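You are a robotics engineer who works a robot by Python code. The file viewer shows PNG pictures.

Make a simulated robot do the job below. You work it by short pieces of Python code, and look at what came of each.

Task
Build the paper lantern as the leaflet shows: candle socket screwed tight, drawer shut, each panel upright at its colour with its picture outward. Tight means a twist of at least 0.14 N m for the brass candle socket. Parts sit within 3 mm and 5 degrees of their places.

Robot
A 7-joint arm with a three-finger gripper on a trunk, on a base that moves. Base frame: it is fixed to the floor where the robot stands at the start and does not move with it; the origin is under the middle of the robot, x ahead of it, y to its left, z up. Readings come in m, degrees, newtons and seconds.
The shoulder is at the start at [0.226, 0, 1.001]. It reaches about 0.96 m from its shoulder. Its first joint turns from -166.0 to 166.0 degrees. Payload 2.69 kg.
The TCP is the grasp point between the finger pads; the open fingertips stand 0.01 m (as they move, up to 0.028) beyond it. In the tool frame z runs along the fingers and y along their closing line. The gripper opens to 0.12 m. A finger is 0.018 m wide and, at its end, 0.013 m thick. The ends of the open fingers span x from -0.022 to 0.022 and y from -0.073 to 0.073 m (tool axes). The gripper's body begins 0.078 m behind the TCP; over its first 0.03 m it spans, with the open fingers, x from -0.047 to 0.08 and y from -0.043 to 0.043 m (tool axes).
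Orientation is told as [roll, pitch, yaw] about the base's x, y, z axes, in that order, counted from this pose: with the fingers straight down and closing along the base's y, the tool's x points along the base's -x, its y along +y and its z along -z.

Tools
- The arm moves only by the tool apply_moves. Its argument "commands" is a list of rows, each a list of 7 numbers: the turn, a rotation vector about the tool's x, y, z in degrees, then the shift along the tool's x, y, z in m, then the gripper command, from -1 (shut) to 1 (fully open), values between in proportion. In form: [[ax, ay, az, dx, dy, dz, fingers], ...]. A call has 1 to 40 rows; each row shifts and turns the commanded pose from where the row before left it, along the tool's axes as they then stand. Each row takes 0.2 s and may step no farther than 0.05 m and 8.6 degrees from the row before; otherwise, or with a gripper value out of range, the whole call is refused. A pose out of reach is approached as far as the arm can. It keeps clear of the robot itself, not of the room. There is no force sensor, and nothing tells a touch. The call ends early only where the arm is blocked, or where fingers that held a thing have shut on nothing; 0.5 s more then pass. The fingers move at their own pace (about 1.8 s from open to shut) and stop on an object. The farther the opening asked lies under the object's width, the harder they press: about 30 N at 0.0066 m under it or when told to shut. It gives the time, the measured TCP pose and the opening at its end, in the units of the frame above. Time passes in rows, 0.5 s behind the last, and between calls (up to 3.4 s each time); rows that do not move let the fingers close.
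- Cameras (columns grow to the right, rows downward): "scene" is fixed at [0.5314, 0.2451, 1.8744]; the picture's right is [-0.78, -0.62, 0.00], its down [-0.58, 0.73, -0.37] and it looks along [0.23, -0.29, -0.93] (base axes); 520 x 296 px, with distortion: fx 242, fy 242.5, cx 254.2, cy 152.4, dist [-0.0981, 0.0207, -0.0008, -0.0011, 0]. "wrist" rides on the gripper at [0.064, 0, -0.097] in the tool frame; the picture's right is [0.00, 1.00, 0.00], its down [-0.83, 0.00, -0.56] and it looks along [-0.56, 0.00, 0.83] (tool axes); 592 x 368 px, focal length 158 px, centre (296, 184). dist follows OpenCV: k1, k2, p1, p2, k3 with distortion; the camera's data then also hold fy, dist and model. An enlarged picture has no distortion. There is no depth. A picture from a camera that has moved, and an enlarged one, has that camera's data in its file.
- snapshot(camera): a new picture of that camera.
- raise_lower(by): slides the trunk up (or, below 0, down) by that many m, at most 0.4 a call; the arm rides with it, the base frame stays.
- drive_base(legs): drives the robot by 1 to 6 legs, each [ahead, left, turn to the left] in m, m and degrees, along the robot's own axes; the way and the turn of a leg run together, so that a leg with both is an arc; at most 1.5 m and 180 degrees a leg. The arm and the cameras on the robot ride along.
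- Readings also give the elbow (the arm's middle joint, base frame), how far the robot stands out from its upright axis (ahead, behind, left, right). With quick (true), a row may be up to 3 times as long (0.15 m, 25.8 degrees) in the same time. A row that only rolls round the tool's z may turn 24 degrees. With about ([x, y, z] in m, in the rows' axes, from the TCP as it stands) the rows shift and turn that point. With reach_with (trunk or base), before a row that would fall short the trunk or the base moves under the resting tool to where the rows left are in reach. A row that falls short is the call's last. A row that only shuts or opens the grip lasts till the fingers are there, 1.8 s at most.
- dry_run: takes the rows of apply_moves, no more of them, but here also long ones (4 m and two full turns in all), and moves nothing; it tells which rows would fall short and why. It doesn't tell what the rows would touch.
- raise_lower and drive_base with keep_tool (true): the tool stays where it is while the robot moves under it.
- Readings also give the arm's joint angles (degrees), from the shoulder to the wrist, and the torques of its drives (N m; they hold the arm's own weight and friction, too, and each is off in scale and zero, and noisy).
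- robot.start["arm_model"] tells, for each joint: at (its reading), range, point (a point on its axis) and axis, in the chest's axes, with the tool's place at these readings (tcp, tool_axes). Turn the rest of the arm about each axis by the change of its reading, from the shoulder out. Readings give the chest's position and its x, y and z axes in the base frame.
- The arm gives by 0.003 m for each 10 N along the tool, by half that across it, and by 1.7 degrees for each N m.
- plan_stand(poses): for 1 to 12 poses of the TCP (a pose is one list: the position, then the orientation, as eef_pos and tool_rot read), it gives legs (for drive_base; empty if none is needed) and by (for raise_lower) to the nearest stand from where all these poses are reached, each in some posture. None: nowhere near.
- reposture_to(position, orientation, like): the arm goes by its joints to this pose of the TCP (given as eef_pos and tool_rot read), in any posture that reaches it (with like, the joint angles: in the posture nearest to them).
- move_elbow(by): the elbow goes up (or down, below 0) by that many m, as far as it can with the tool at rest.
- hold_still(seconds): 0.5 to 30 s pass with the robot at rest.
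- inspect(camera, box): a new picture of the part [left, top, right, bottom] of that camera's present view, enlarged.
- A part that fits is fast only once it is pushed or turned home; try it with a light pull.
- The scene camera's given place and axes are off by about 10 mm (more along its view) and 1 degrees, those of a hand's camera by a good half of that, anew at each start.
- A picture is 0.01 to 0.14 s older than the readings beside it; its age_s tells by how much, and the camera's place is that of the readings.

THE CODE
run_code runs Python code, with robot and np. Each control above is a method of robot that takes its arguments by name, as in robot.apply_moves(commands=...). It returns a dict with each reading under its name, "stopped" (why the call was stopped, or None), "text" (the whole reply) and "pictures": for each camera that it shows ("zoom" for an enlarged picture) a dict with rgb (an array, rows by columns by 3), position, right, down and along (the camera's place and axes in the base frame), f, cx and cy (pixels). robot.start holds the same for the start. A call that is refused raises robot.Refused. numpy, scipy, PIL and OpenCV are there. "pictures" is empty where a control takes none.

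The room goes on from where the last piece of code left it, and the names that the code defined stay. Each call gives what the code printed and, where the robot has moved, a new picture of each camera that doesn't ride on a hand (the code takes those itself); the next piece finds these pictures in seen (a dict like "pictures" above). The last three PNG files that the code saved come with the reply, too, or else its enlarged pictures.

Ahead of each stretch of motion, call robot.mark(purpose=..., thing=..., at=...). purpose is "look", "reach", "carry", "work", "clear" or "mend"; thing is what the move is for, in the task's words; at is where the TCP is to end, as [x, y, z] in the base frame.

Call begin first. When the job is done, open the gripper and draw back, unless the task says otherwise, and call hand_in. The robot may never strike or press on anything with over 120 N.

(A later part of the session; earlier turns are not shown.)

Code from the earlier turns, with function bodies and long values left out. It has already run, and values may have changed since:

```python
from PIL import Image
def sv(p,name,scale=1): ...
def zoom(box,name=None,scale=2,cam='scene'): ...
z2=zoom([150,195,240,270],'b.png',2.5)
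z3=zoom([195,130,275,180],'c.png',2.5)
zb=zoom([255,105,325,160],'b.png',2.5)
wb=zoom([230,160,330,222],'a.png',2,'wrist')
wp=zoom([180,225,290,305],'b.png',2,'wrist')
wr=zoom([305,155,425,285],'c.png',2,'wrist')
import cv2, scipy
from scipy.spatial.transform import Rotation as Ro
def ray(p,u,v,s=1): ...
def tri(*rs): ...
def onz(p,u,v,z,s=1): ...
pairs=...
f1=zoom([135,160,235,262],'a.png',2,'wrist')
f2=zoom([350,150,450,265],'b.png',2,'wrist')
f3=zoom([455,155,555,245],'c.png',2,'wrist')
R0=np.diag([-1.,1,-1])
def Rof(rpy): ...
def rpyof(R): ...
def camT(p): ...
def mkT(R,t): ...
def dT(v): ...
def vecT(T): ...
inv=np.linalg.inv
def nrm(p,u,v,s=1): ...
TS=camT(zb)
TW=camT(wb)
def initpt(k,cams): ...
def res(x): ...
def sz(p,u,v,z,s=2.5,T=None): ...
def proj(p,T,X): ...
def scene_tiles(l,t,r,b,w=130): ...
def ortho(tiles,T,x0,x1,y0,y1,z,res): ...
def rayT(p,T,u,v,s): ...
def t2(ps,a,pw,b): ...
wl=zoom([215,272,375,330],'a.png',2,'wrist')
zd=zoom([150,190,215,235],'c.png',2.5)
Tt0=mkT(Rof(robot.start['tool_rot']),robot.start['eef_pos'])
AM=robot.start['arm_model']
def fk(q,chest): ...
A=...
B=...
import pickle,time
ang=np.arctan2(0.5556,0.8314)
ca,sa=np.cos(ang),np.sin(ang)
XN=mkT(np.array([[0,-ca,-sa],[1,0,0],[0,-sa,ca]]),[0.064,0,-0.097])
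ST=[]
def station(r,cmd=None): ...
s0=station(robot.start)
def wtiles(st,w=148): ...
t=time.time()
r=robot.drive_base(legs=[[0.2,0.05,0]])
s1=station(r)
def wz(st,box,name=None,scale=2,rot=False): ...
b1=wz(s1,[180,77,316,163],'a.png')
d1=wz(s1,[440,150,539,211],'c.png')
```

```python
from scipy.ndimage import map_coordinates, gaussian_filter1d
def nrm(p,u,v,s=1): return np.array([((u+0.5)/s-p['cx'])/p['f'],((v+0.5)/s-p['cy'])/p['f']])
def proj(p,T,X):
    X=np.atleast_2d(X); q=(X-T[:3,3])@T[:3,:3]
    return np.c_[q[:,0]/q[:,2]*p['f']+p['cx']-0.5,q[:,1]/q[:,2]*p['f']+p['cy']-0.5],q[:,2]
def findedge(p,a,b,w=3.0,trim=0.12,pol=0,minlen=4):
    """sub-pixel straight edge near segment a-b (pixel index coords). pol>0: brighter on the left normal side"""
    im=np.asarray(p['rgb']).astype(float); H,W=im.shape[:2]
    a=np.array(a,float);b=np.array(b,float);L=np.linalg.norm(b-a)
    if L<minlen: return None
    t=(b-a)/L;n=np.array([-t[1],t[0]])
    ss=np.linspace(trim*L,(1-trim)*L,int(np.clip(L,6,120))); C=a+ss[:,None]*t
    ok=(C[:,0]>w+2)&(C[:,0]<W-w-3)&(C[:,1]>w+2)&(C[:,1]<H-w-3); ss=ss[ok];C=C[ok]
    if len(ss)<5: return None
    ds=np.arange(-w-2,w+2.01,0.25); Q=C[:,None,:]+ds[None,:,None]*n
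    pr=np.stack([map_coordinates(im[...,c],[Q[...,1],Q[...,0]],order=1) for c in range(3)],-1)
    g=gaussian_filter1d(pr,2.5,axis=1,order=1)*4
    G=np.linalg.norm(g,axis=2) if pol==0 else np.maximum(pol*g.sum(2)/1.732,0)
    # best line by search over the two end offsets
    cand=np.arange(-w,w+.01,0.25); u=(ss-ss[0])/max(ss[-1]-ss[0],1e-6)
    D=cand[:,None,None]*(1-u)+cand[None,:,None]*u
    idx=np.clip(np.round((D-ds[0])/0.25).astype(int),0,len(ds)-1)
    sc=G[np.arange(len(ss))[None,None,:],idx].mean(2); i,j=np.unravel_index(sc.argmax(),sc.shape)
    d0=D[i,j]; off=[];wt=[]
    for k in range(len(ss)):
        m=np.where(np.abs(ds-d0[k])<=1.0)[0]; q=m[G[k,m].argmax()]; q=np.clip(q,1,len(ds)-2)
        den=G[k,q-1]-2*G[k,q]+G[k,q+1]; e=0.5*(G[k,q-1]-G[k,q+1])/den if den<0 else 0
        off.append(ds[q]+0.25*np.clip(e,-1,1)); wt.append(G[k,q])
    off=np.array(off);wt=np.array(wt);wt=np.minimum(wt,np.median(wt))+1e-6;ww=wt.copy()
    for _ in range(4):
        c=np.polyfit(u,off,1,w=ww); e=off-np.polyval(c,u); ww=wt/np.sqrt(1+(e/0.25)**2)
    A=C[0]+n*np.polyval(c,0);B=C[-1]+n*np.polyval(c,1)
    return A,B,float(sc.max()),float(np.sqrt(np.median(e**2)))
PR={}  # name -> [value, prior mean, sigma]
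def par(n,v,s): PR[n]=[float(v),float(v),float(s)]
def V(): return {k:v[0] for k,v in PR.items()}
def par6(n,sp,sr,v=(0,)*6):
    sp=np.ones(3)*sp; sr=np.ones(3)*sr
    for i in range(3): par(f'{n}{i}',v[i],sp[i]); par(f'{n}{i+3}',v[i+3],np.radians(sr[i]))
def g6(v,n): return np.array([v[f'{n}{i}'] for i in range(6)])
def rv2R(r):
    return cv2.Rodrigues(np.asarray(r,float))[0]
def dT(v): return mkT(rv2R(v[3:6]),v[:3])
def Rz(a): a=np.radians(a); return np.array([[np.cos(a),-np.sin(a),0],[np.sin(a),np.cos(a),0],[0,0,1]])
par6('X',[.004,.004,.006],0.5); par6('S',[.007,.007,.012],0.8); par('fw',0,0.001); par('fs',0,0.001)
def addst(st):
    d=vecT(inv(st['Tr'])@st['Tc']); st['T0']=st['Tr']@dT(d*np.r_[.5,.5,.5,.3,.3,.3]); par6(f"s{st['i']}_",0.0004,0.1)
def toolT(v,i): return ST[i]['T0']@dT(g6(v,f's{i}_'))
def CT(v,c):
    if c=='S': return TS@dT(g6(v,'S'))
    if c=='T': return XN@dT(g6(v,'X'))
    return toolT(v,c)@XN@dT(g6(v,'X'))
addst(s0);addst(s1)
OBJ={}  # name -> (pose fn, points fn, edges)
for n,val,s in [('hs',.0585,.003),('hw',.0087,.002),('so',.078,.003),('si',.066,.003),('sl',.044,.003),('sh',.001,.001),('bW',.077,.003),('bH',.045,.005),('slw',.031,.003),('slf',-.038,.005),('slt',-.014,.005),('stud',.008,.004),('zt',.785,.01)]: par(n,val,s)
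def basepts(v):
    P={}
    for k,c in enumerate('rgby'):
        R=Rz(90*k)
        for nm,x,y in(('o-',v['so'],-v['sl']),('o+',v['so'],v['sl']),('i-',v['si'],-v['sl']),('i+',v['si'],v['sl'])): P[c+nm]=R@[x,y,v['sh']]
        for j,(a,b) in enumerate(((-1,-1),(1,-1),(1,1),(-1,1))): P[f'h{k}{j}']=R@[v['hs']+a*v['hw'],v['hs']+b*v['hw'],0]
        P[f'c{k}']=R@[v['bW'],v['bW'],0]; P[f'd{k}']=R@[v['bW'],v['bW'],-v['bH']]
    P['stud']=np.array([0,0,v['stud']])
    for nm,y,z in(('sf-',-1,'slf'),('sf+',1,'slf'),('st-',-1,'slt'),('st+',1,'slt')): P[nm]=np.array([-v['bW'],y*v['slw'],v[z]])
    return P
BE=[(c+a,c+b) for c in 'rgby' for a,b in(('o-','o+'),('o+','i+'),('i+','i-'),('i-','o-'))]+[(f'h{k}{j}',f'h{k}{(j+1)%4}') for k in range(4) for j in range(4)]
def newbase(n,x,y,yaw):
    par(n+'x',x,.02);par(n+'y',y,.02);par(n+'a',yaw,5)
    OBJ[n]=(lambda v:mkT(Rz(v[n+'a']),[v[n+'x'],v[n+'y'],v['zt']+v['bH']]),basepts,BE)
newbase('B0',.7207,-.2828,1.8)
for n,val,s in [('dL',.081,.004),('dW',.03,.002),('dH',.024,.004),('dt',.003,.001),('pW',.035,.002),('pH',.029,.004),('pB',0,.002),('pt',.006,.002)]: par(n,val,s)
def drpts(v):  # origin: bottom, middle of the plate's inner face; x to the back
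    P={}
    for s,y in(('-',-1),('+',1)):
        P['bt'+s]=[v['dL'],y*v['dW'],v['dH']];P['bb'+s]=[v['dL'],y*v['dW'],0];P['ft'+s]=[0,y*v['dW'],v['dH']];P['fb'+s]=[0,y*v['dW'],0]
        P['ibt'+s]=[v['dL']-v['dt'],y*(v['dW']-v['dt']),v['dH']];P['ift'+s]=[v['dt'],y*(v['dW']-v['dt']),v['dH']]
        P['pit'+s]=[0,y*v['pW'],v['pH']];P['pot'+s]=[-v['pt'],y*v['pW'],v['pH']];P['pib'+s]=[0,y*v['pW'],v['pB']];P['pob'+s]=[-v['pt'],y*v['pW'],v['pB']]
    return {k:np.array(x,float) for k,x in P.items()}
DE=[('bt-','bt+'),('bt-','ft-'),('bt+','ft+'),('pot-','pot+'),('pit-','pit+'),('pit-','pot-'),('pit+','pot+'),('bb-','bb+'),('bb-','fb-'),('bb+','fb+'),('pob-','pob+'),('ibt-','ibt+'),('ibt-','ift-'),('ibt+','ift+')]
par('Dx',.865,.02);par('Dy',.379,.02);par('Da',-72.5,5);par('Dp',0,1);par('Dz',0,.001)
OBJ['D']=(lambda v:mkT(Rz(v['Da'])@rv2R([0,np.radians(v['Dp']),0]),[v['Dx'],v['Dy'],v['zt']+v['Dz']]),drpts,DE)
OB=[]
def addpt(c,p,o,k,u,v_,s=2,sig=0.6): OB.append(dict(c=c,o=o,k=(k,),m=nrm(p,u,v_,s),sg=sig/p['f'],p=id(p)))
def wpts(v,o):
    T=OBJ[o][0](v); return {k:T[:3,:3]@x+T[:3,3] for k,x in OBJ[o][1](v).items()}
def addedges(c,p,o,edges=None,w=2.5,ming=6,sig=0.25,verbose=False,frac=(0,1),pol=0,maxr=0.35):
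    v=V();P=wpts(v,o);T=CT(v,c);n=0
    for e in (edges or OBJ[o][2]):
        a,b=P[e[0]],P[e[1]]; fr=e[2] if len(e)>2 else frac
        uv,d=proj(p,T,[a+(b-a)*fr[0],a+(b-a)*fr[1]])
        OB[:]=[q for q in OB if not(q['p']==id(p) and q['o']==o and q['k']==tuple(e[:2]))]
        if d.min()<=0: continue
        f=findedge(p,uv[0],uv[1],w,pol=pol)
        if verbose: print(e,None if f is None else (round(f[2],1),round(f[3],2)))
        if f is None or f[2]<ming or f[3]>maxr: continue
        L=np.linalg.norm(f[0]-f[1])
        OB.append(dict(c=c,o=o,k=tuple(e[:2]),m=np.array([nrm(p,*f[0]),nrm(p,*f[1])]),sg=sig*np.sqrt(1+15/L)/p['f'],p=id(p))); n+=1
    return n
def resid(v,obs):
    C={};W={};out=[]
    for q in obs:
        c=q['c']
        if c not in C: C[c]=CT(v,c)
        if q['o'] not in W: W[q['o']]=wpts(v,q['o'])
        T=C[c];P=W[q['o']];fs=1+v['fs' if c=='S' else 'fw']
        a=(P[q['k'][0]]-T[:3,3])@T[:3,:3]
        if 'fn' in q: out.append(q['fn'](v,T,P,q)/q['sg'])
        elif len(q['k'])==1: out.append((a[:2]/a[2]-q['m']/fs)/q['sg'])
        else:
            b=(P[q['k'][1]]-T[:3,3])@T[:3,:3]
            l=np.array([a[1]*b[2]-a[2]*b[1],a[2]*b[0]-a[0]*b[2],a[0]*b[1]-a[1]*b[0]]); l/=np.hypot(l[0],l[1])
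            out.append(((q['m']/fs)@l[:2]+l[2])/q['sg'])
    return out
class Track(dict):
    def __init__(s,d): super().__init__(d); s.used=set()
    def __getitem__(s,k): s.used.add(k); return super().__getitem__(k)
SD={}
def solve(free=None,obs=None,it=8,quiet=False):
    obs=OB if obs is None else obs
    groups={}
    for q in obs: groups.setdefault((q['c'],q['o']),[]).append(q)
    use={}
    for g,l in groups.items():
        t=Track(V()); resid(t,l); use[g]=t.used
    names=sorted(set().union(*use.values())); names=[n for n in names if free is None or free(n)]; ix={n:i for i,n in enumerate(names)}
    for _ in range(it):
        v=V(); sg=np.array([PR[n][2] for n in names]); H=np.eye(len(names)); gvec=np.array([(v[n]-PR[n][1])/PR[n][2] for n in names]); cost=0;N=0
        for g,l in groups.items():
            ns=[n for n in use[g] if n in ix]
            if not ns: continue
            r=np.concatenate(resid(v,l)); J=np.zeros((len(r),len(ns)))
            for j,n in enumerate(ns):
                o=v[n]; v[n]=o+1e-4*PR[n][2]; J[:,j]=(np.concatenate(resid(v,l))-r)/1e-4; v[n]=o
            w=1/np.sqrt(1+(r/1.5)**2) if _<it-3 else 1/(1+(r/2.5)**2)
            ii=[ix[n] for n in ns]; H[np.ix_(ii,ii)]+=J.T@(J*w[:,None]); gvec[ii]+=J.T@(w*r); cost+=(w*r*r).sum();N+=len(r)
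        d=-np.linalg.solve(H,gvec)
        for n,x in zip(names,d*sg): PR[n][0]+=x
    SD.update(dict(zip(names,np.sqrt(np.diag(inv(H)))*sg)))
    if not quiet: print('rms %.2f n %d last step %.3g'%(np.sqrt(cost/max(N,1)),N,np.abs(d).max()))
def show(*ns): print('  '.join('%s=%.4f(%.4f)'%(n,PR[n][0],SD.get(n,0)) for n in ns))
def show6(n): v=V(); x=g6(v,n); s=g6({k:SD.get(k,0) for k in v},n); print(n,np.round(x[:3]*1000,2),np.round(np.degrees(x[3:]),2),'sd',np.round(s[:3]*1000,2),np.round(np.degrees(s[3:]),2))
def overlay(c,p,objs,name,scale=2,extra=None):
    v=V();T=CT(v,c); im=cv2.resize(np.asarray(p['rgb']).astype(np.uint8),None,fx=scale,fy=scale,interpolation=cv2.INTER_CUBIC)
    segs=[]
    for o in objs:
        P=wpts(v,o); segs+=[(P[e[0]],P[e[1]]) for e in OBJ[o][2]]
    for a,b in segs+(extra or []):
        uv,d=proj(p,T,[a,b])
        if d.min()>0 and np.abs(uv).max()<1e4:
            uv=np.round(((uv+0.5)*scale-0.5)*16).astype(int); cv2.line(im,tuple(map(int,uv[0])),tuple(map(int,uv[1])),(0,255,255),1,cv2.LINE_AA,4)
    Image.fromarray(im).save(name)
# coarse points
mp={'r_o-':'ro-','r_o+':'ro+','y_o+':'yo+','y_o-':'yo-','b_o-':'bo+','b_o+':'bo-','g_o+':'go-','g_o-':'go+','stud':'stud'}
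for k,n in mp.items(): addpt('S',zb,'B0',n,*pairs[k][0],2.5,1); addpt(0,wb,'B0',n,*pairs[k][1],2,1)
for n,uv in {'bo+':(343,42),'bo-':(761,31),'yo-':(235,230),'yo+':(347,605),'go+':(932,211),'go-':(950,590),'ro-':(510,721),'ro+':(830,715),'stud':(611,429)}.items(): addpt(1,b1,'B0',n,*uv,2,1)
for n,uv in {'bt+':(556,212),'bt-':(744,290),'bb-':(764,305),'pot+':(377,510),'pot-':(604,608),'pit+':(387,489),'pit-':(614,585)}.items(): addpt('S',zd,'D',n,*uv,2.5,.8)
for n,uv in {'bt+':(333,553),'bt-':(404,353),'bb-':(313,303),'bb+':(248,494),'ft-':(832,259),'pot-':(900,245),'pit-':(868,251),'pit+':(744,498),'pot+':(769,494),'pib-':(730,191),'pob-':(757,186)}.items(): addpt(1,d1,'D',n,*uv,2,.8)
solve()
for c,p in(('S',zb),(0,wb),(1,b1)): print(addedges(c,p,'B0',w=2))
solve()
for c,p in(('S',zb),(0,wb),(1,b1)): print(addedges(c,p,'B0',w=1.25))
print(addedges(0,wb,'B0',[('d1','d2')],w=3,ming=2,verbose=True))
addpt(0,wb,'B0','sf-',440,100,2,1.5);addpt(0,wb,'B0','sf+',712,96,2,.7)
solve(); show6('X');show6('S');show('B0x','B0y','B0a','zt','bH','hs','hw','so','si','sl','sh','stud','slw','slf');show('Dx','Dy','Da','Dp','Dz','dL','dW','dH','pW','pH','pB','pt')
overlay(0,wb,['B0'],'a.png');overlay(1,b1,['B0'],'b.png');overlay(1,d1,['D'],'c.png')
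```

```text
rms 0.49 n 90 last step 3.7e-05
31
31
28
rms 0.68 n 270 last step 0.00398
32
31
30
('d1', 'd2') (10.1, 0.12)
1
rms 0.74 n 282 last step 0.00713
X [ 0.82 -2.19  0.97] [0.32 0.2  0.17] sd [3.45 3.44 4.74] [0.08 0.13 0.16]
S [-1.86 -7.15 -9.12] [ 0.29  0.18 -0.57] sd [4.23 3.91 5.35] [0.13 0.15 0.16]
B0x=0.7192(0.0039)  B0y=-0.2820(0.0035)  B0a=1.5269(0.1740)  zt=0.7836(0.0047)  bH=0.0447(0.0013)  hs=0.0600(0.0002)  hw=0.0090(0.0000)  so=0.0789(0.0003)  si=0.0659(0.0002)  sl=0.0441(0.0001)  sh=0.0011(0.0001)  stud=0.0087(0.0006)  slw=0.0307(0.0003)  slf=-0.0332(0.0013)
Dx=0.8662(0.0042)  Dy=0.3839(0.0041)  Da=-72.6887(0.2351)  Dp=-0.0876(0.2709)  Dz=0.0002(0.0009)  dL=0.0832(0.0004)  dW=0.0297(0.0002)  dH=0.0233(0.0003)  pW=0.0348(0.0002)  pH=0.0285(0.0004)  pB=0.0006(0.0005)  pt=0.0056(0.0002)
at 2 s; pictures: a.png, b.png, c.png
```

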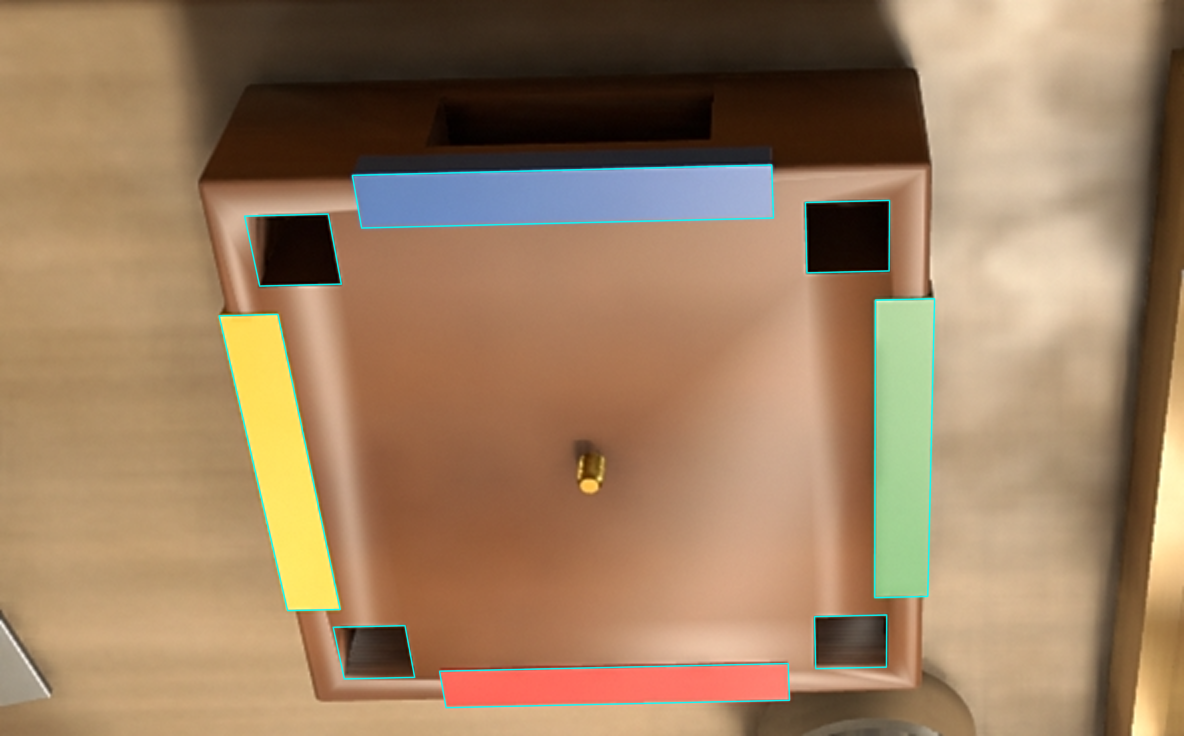

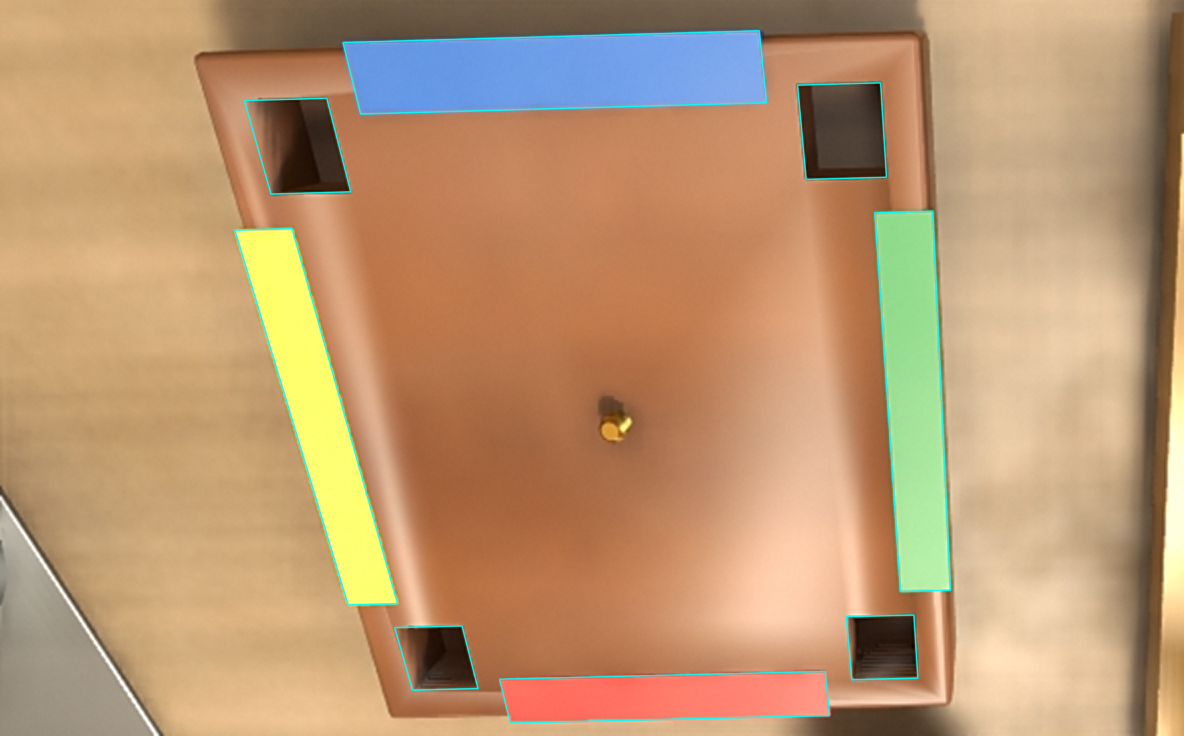

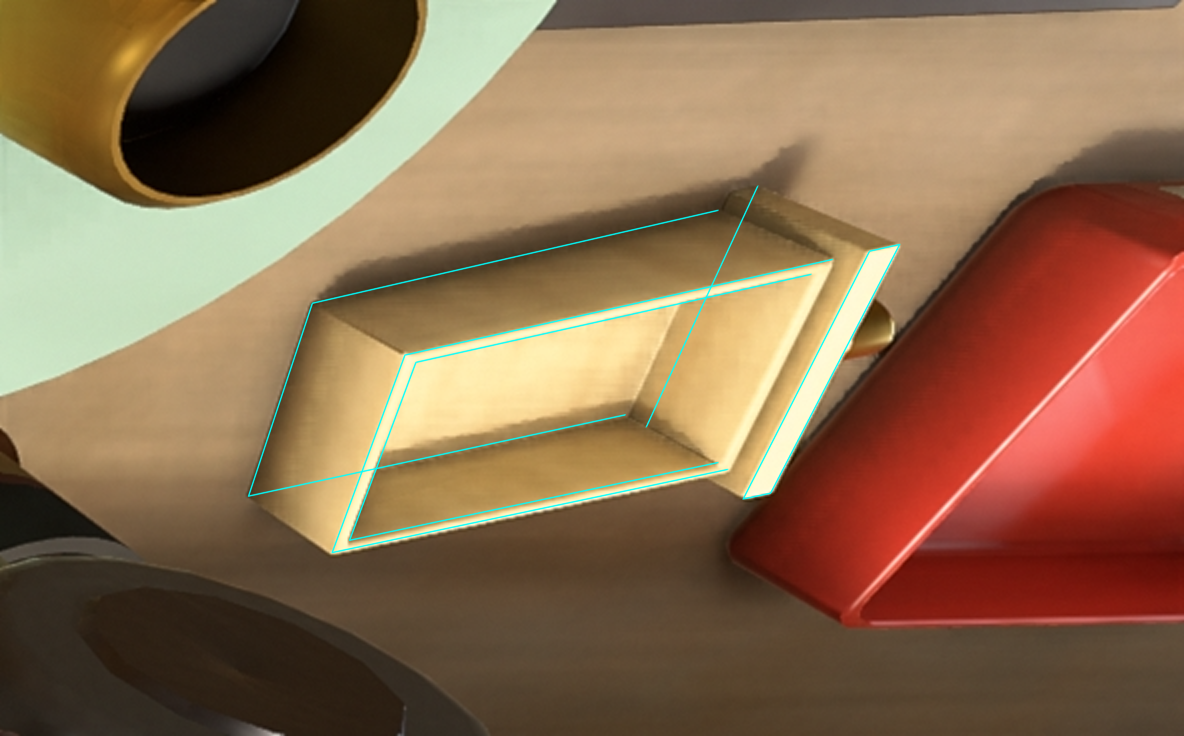

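```python
par('fa',.008,.001);par('fz0',-.033,.01);par('fa2',.008,.001);par('fzt',.0097,.0004);par('fyt',.0605,.0004);par('fy0',.0603,.0004)
def fpts(v):
    P={}
    for n,xc,s in(('A',0,-1),('B',.013,1),('C',-.013,1)):
        for m,q in(('+',1),('-',-1)):
            P[n+'b'+m]=np.array([xc+q*v['fa'],s*v['fy0'],v['fz0']]);P[n+'t'+m]=np.array([xc+q*v['fa2'],s*v['fyt'],v['fzt']])
    return P
OBJ['F']=(lambda v:np.eye(4),fpts,[(n+a,n+b) for n in 'ABC' for a,b in(('b+','b-'),('t+','t-'),('b+','t+'),('b-','t-'))])
for k,uv in {'Ab+':(408,462),'Ab-':(503,603),'At+':(742,103),'At-':(794,245)}.items(): addpt('T',f1,'F',k,*uv,2,2)
for k,uv in {'Bb+':(752,335),'Bb-':(652,495),'Cb+':(612,572),'Cb-':(537,688),'Bt+':(442,52),'Bt-':(400,190),'Ct+':(383,248),'Ct-':(347,362)}.items(): addpt('T',f2,'F',k,*uv,2,2)
par('bW',.078,.0003);par('hs',.06,.00005)
solve(); show6('X');show6('S');show('fa','fa2','fz0','fzt','fyt','fy0');show('B0x','B0y','B0a','zt','bH','slw','slf');show('Dx','Dy','Da')

# ---- motion helper: state = x,y,z,yaw,tilt about base x,tilt about base y,opening
def Rs(s): return rv2R(np.radians([s[4],s[5],0]))@Rz(s[3])@R0
def Ts(s): return mkT(Rs(s),s[:3])
CMD=np.array([0.7023,-0.1906,1.0762,0.15,0,0,0.12])
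def path(wps,blend=0.06,v=0.22,wz_=41.,acc=0.5,start=None,vend=None):
    """wps: states; v: m/s or one per leg"""
    W=[np.array(CMD if start is None else start,float)]+[np.array(w,float) for w in wps]
    vs=np.ones(len(wps))*v; bl=np.ones(len(wps))*blend
    pts=[W[0]];lim=[]
    def line(a,b,vv):
        for u in np.linspace(0,1,60)[1:]: pts.append(a+(b-a)*u);lim.append(vv)
    cur=W[0]
    for i in range(1,len(W)):
        if i==len(W)-1: line(cur,W[i],vs[i-1]);break
        l0=np.linalg.norm(W[i][:3]-W[i-1][:3])+1e-9;l1=np.linalg.norm(W[i+1][:3]-W[i][:3])+1e-9
        a=W[i]+(W[i-1]-W[i])*min(.5,bl[i-1]/l0);b=W[i]+(W[i+1]-W[i])*min(.5,bl[i-1]/l1)
        line(cur,a,vs[i-1])
        for u in np.linspace(0,1,40)[1:]: pts.append((1-u)**2*a+2*u*(1-u)*W[i]+u*u*b);lim.append(vs[i-1]*(1-u)+vs[i]*u)
        cur=b
    pts=np.array(pts);lim=np.array(lim);d=np.diff(pts,axis=0)
    dl=np.linalg.norm(d[:,:3],axis=1);da=np.linalg.norm(d[:,3:6],axis=1)
    ds=np.maximum(dl,da/41.*0.22)+1e-12; vmax=ds/np.maximum(np.maximum(dl/lim,da/wz_),1e-12)
    u=np.r_[0,np.minimum(vmax[:-1],vmax[1:]),0]
    for i in range(len(ds)): u[i+1]=min(u[i+1],np.sqrt(u[i]**2+2*acc*ds[i]))
    for i in range(len(ds)-1,-1,-1): u[i]=min(u[i],np.sqrt(u[i+1]**2+2*acc*ds[i]))
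    t=np.r_[0,np.cumsum(2*ds/np.maximum(u[:-1]+u[1:],1e-9))]; n=max(1,int(np.ceil(t[-1]/0.2)))
    tt=np.linspace(0,t[-1],n+1)
    return np.array([np.interp(tt,t,pts[:,k]) for k in range(7)]).T
def rows_of(S):
    out=[]
    for a,b in zip(S[:-1],S[1:]):
        Ra=Rs(a); out.append([float(x) for x in np.r_[np.degrees(Ro.from_matrix(Ra.T@Rs(b)).as_rotvec()),Ra.T@(b[:3]-a[:3]),np.clip(b[6]/0.06-1,-1,1)]])
    return out
def run(S,**kw):
    global CMD
    r=robot.apply_moves(commands=rows_of(S),**kw); CMD=S[-1].copy()
    if r['stopped']: print('STOPPED',r['text'])
    st=station(r,CMD); addst(st); return st
def dry(S): print(len(S)-1,'rows:',robot.dry_run(commands=rows_of(S))['text'])
v=V(); g=OBJ['D'][0](v)@[0.025,0,0,1]; print(g)
S=path([[0.76,0.15,1.05,185,0,0,0.095],[g[0]-0.015,g[1],0.94,360+v['Da'],0,0,0.085]],blend=0.1)
dry(S); print(S[::4])
```

```text
rms 0.73 n 306 last step 0.00813
X [ 4.36 -5.69  5.04] [0.34 0.29 0.06] sd [0.29 0.33 0.67] [0.08 0.11 0.09]
S [-2.91 -2.34 -6.07] [ 0.25  0.13 -0.68] sd [2.87 2.47 1.92] [0.13 0.14 0.12]
fa=0.0080(0.0002)  fa2=0.0088(0.0002)  fz0=-0.0363(0.0006)  fzt=0.0097(0.0004)  fyt=0.0599(0.0003)  fy0=0.0610(0.0003)
B0x=0.7187(0.0005)  B0y=-0.2780(0.0004)  B0a=1.6461(0.1230)  zt=0.7787(0.0010)  bH=0.0441(0.0006)  slw=0.0307(0.0003)  slf=-0.0326(0.0008)
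Dx=0.8643(0.0015)  Dy=0.3885(0.0012)  Da=-72.5635(0.1982)
[0.8718 0.3646 0.7788 1.    ]
38 rows: every row is in reach
[[  0.7023  -0.1906   1.0762   0.15     0.       0.       0.12  ]
 [  0.7095  -0.148    1.0729  23.2649   0.       0.       0.1169]
 [  0.7195  -0.0888   1.0684  55.406    0.       0.       0.1125]
 [  0.7296  -0.0296   1.0638  87.5472   0.       0.       0.1082]
 [  0.7396   0.0297   1.0593 119.6883   0.       0.       0.1038]
 [  0.7506   0.0893   1.0533 151.8294   0.       0.       0.0995]
 [  0.7666   0.1509   1.04   183.9706   0.       0.       0.0956]
 [  0.7898   0.2153   1.0161 216.1117   0.       0.       0.092 ]
 [  0.8198   0.2825   0.9821 248.2528   0.       0.       0.0888]
 [  0.85     0.3496   0.9477 280.2699   0.       0.       0.0857]]
at 2 s; pictures: scene
```

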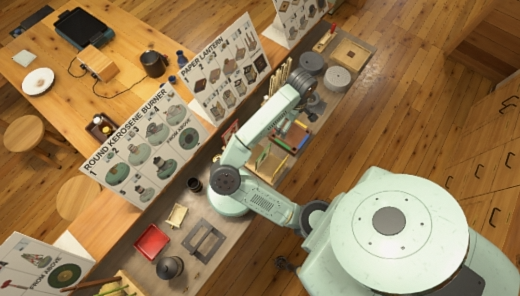

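```python
robot.mark(purpose='reach',thing='drawer',at=[float(g[0]),float(g[1]),0.81])
s2=run(S); sv(s2['w'],'a.png',2)
def boxfor(c,X,pad=6,minw=None):
    p=ST[c]['w'] if c!='S' else robot.start['pictures']['scene']
    T=CT(V(),c); q=(np.atleast_2d(X)-T[:3,3])@T[:3,:3]; m=q[:,:2]/q[:,2:]
    if c=='S': r2=(m**2).sum(1,keepdims=True); m=m*(1-0.0981*r2+0.0207*r2*r2)
    uv=m*p['f']+[p['cx'],p['cy']]; H,W=p['rgb'].shape[:2]
    lo=uv.min(0)-pad;hi=uv.max(0)+pad;ce=(lo+hi)/2; w=min(W,max(hi[0]-lo[0],(hi[1]-lo[1])*W/H,minw or W/6));h=w*H/W
    x0=np.clip(ce[0]-w/2,0,W-w);y0=np.clip(ce[1]-h/2,0,H-h)
    return [int(round(x0)),int(round(y0)),int(round(x0+w)),int(round(y0+h))]
def look(c,X,name=None,pad=6,minw=None):
    b=boxfor(c,X,pad,minw)
    return zoom(b,name,2) if c=='S' else wz(ST[c],b,name)
def allp(o): return np.array(list(wpts(V(),o).values()))
d2=look(2,allp('D'),'b.png')
zs=zoom([90,150,290,290],'c.png',2)
```

```text
st 2 t 10.0 stop None pos [0.8558, 0.3646, 0.9407] rot [-0.3, 0.1, -72.2] | cam-> [0.8561 0.3648 0.9393] [ -0.18   0.15 -72.07] open 0.0855
   q [-82.4, 113.2, 87.7, 88.0, 67.0, 93.1, -114.2] tau [-1.11, 18.82, -11.62, -3.11, 0.11, -0.02, -0.11] elbow [0.4935, 0.3722, 1.1455] trunk 0.035
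   cmd [  0.8568   0.3646   0.94   287.4365   0.       0.       0.085 ]
at 10 s; pictures: scene, a.png, b.png, c.png
```

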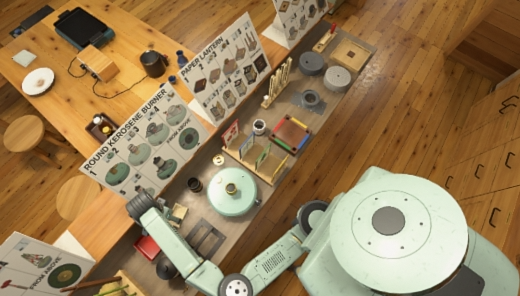

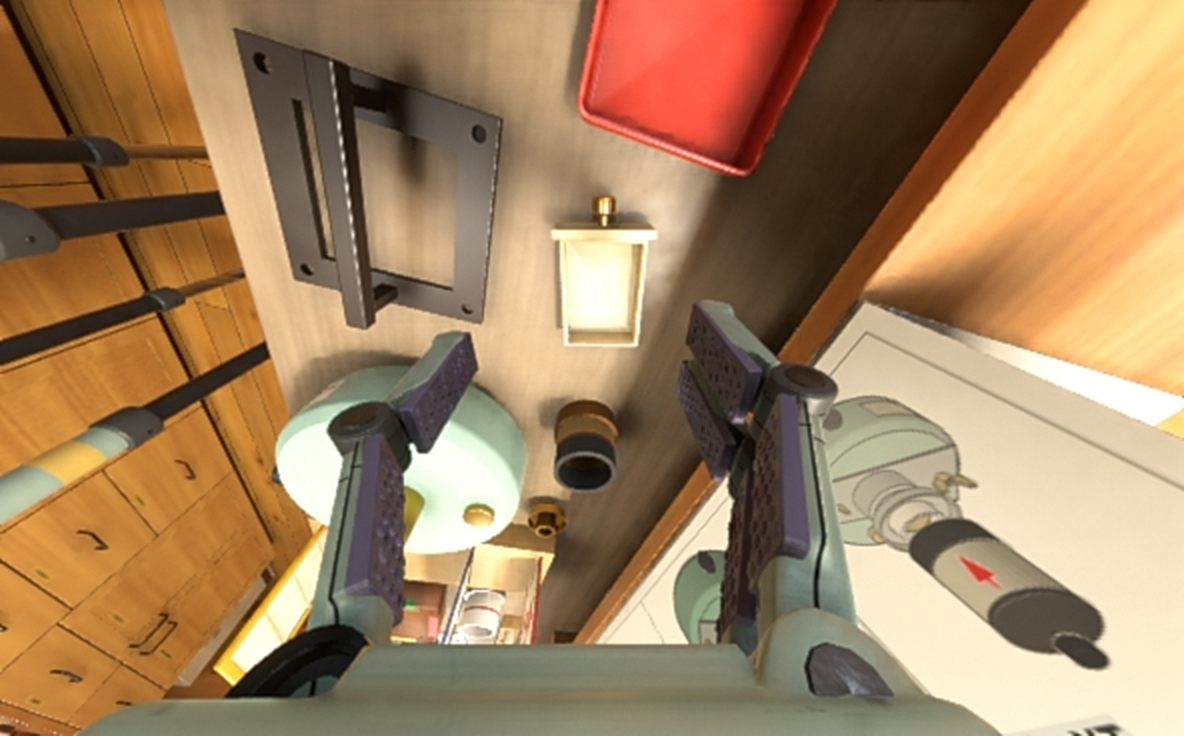

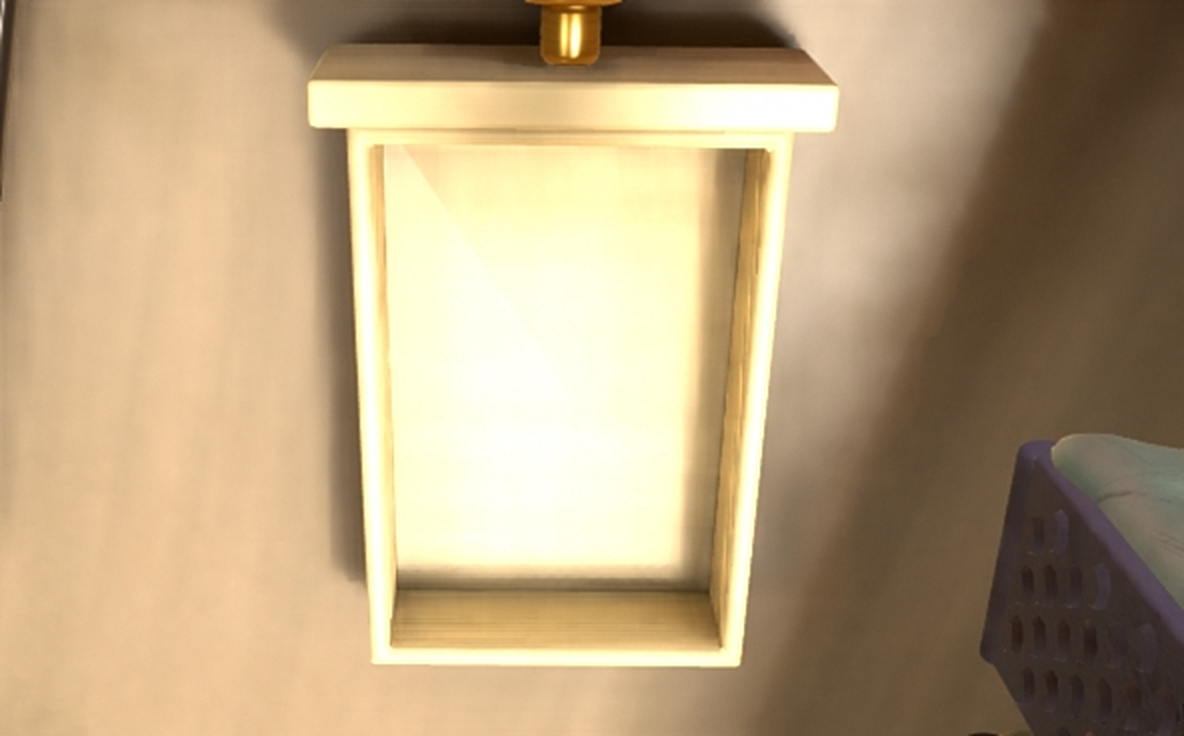

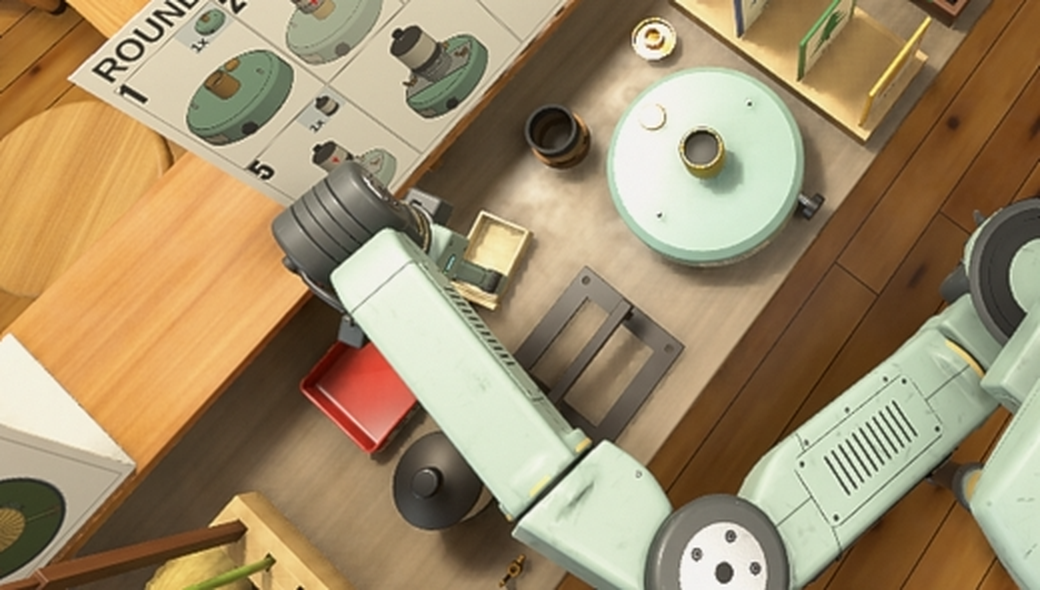

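```python
for n,uv in {'bt+':(741,666),'bt-':(372,664),'pot-':(308,81),'pot+':(840,85),'pit-':(310,127),'pit+':(836,132)}.items(): addpt(2,d2,'D',n,*uv,2,1)
# top frame
for n,val,s in [('tW',.072,.003),('tI',.048,.004),('tH',.006,.003),('tbL',.072,.005),('tbW',.006,.002),('tbH',.055,.01),('tbB',.043,.01)]: par(n,val,s)
def tfpts(v):
    P={}
    for a,x in(('-',-1),('+',1)):
        for b,y in(('-',-1),('+',1)):
            P['o'+a+b]=[x*v['tW'],y*v['tW'],v['tH']];P['u'+a+b]=[x*v['tW'],y*v['tW'],0];P['i'+a+b]=[x*v['tI'],y*v['tI'],v['tH']];P['h'+a+b]=[x*v['hs'],y*v['hs'],v['tH']];P['b'+a+b]=[x*v['tbW'],y*v['tbL'],v['tbH']];P['c'+a+b]=[x*v['tbW'],y*v['tbL'],v['tbB']]
    return {k:np.array(x,float) for k,x in P.items()}
TE=[(c+a,c+b) for c in 'oib' for a,b in(('--','-+'),('-+','++'),('++','+-'),('+-','--'))]
par('Tx',.714,.02);par('Ty',.356,.02);par('Ta',2.5,5)
OBJ['TF']=(lambda v:mkT(Rz(v['Ta']),[v['Tx'],v['Ty'],v['zt']]),tfpts,TE)
for n,uv in {'o--':(963,402),'o-+':(760,672),'o++':(521,468),'o+-':(727,209),'h--':(925,404),'h-+':(754,633),'h++':(555,461),'h+-':(729,243)}.items(): addpt('S',z2,'TF',n,*uv,2.5,.6)
for n,uv in {'o--':(428,118),'o-+':(868,102),'o++':(577,425),'h--':(445,147),'h-+':(808,134),'h++':(566,405)}.items(): addpt(0,f3,'TF',n,*uv,2,.6)
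solve(); show6('X')
t2p=look(2,allp('TF')); overlay(2,t2p,['TF'],'a.png')
k2=wz(s2,[225,230,324,291],'b.png')
g2=wz(s2,[200,140,380,250],'c.png')
```

```text
rms 0.73 n 346 last step 0.00653
X [ 4.07 -5.64  4.93] [ 0.36  0.41 -0.03] sd [0.22 0.33 0.65] [0.08 0.08 0.07]
at 10 s; pictures: a.png, b.png, c.png
```

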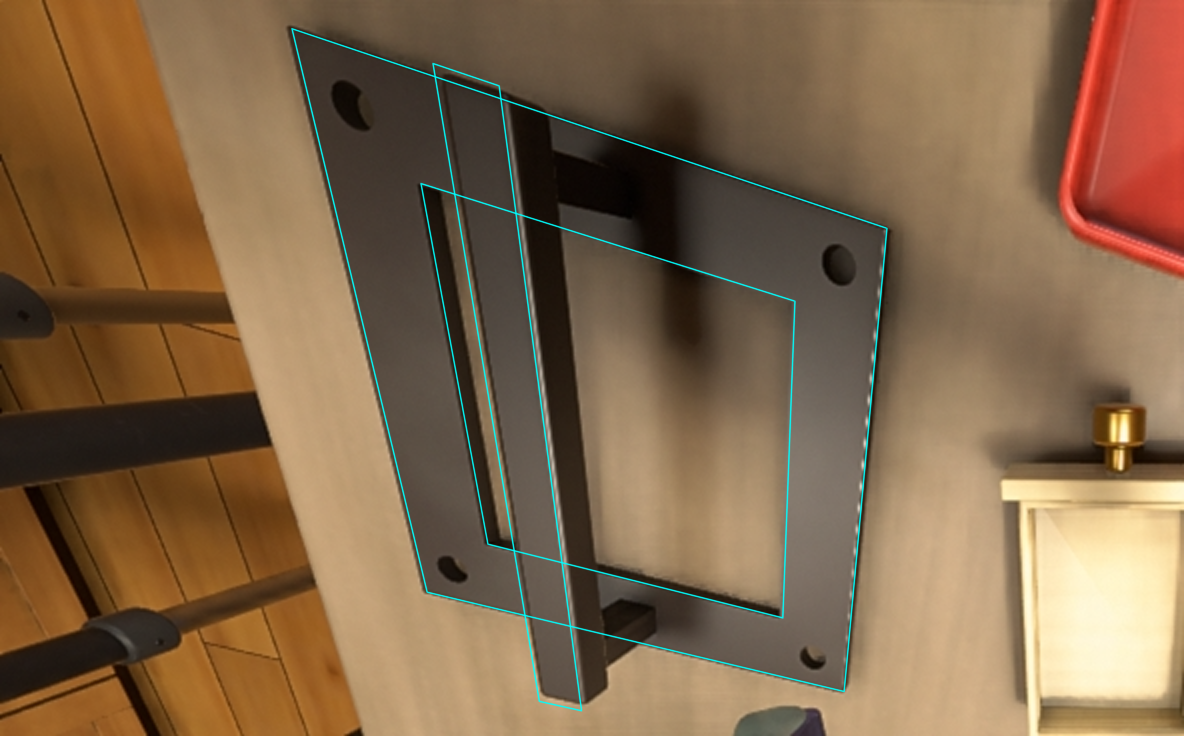

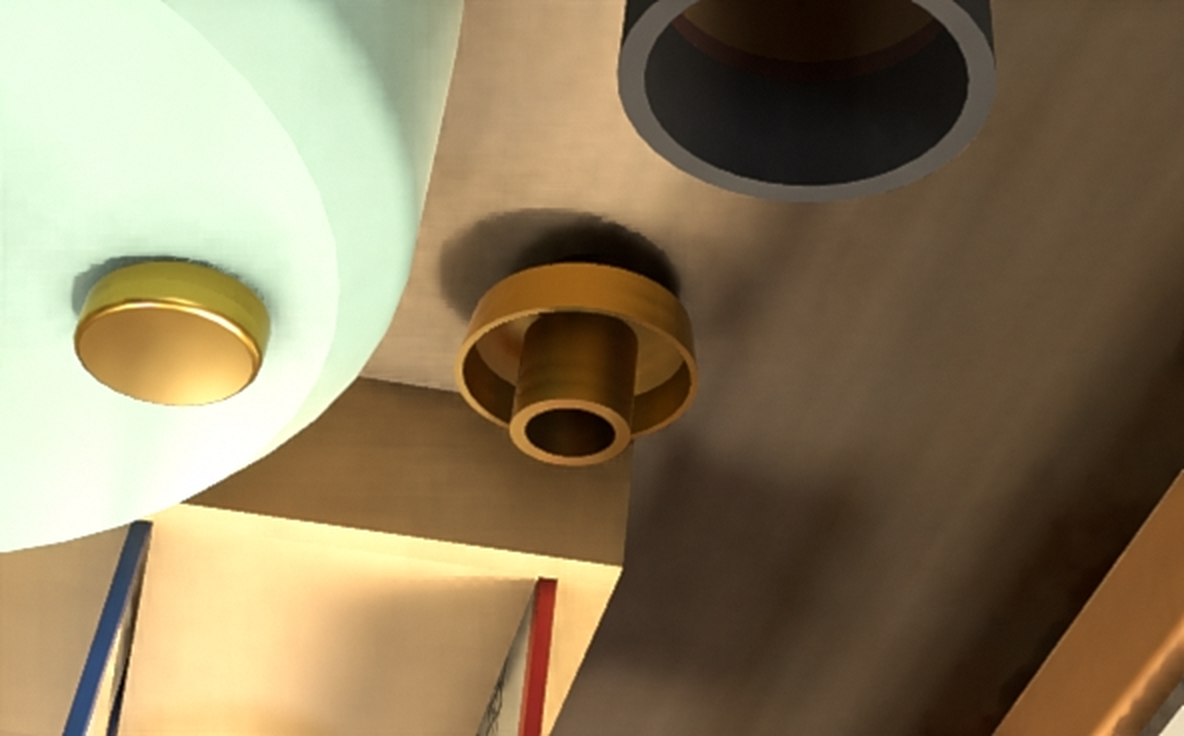

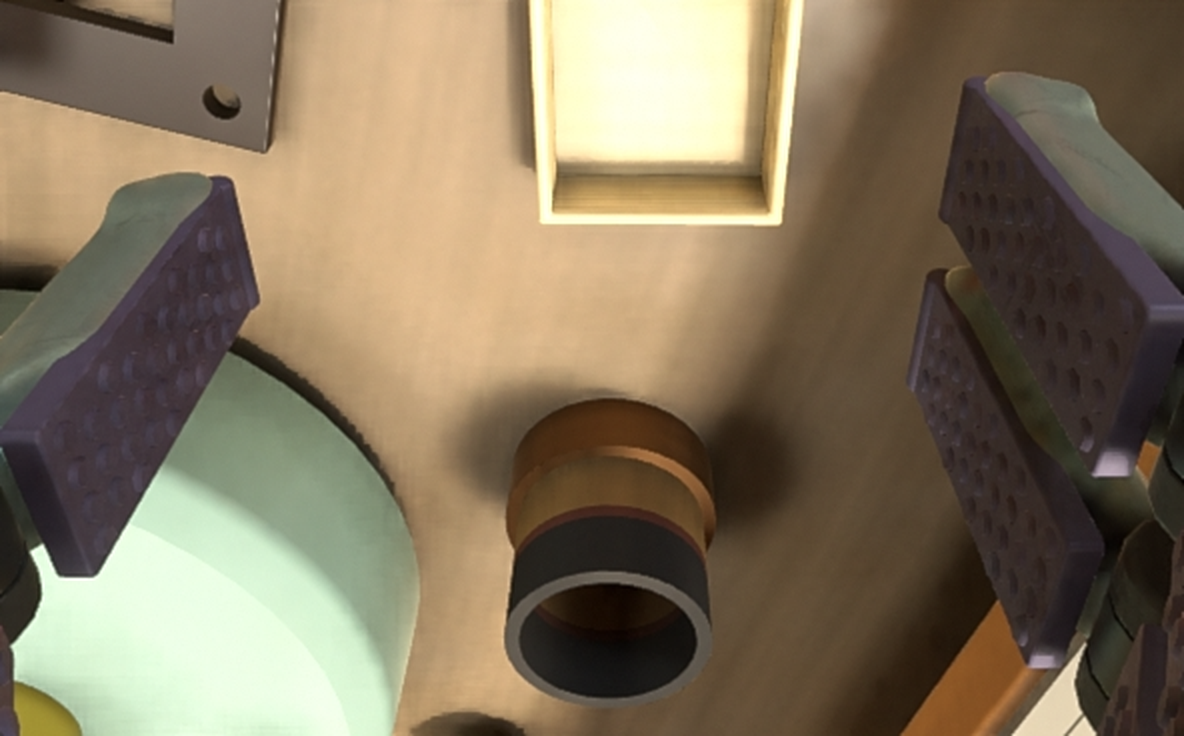

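```python
for n,uv in {'b-+':(441,72),'b++':(508,94),'b--':(541,694),'b+-':(585,703),'c+-':(607,686),'c++':(548,114)}.items(): addpt(2,t2p,'TF',n,*uv,2,1.2)
print(addedges(2,t2p,'TF',TE[:8],w=1.5))
print(addedges(2,d2,'D',DE[:4]+[('pit-','pot-'),('pit+','pot+'),('pob-','pob+'),('ibt-','ibt+'),('ibt-','ift-'),('ibt+','ift+')],w=2.5,sig=0.6))
solve(); show6('X');show('zt','Dx','Dy','Da','Dp','Dz','dL','dW','dH','dt','pW','pH','pB','pt');show('Tx','Ty','Ta','tW','tI','tH','tbL','tbW','tbH','tbB')
def onplane(c,p,u,v_,ax,val,s=2,F=None):
    T=CT(V(),c)
    if F is not None: T=inv(F)@T
    o,d=rayT(p,T,u,v_,s); return o+d*(val-o[ax])/d[ax]
for uv,y in [((232,182),-1),((259,300),-1),((966,80),1),((940,216),1),((929,273),1),((908,385),1),((38,433),-1),((95,570),-1)]: print(onplane('T',g2,*uv,1,y*0.0427))
def tri2(*a):
    v=V(); x,e=tri(*[rayT(p,CT(v,c),*uv,s) for c,p,uv,s in a]); return x,np.round(e,4)
print('socket cup',tri2(('S',z3,(410,430),2.5),(2,k2,(570,431),2)),'rim',tri2(('S',z3,(413,441),2.5),(2,k2,(577,374),2)))
print('shelf corner of leaflet',onplane(2,s2['w'],862,301,2,0.91),onplane(2,s2['w'],1085,0,2,0.909),onplane(2,s2['w'],590,640,2,0.909))
print('chimney knob (scene only, z .9/.95)',onplane('S',z2,350,718,2,0.9,2.5),onplane('S',z2,350,718,2,0.95,2.5),onplane('S',z2,445,690,2,0.78,2.5))
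```

```text
8
9
rms 0.72 n 392 last step 0.00748
X [ 3.97 -5.63  4.94] [ 0.37  0.45 -0.04] sd [0.21 0.32 0.65] [0.07 0.07 0.06]
zt=0.7795(0.0009)  Dx=0.8617(0.0005)  Dy=0.3898(0.0005)  Da=-72.3629(0.0928)  Dp=0.0930(0.1840)  Dz=0.0006(0.0007)  dL=0.0834(0.0002)  dW=0.0300(0.0001)  dH=0.0233(0.0003)  dt=0.0029(0.0001)  pW=0.0346(0.0001)  pH=0.0282(0.0004)  pB=0.0001(0.0004)  pt=0.0058(0.0001)
Tx=0.7130(0.0005)  Ty=0.3575(0.0005)  Ta=2.6412(0.0803)  tW=0.0715(0.0001)  tI=0.0478(0.0001)  tH=0.0069(0.0007)  tbL=0.0709(0.0003)  tbW=0.0062(0.0002)  tbH=0.0522(0.0008)  tbB=0.0394(0.0010)
[ 0.0085 -0.0427  0.0218]
[-0.0084 -0.0427  0.0218]
[0.0217 0.0427 0.0215]
[0.0042 0.0427 0.0215]
[-0.004   0.0427  0.0215]
[-0.0219  0.0427  0.0213]
[ 0.0107 -0.0427 -0.0261]
[-0.0053 -0.0427 -0.0259]
socket cup (array([0.9053, 0.0435, 0.8112]), array([0.0005, 0.0005])) rim (array([0.9058, 0.0434, 0.7989]), array([0., 0.]))
shelf corner of leaflet [0.9571 0.4176 0.91  ] [0.951  0.5014 0.909 ] [0.9695 0.0299 0.909 ]
chimney knob (scene only, z .9/.95) [0.7405 0.5196 0.9   ] [0.7299 0.5056 0.95  ] [0.7418 0.5189 0.78  ]
at 10 s; pictures: none, as the robot has not moved
```

```python
def ext(op): return 0.028-0.066+np.sqrt(0.066**2-(op/2-0.0147)**2)
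def pose(T): return np.round(T[:3,3],4),np.round(rpyof(T[:3,:3]),2)
def grip(S,op,n=1):
    e=S[-1].copy(); e[6]=op; return np.vstack([S]+[e]*n)
v=V(); print(pose(toolT(v,2)))
g=OBJ['D'][0](v)@[0.0252,0,0,1]; yw=360+v['Da']-0.2
S=path([[g[0]+.0005,g[1],0.86,yw,0,0,0.076],[g[0]+.0005,g[1],0.8098,yw,0,0,0.074]],blend=0.03,v=[0.15,0.08])
S=grip(S,0.054)
robot.mark(purpose='reach',thing='drawer',at=[float(x) for x in S[-1,:3]])
s3=run(S); sv(s3['w'],'a.png',2)
d3=look(3,allp('D')); overlay(3,d3,['D'],'b.png')
```

```text
(array([0.8562, 0.3647, 0.9396]), array([ -0.24,   0.14, -72.13]))
st 3 t 12.6 stop None pos [0.87, 0.3679, 0.8113] rot [0.1, 0.1, -72.3] | cam-> [0.8694 0.3677 0.812 ] [  0.08   0.14 -72.12] open 0.0575
   q [-80.6, 103.5, 96.6, 91.5, 76.7, 83.2, -117.0] tau [-0.03, 17.63, -9.97, -1.86, -0.09, 0.3, -0.09] elbow [0.5116, 0.3896, 1.0838] trunk 0.035
   cmd [  0.8698   0.3657   0.8098 287.4371   0.       0.       0.054 ]
at 13 s; pictures: scene, a.png, b.png
```

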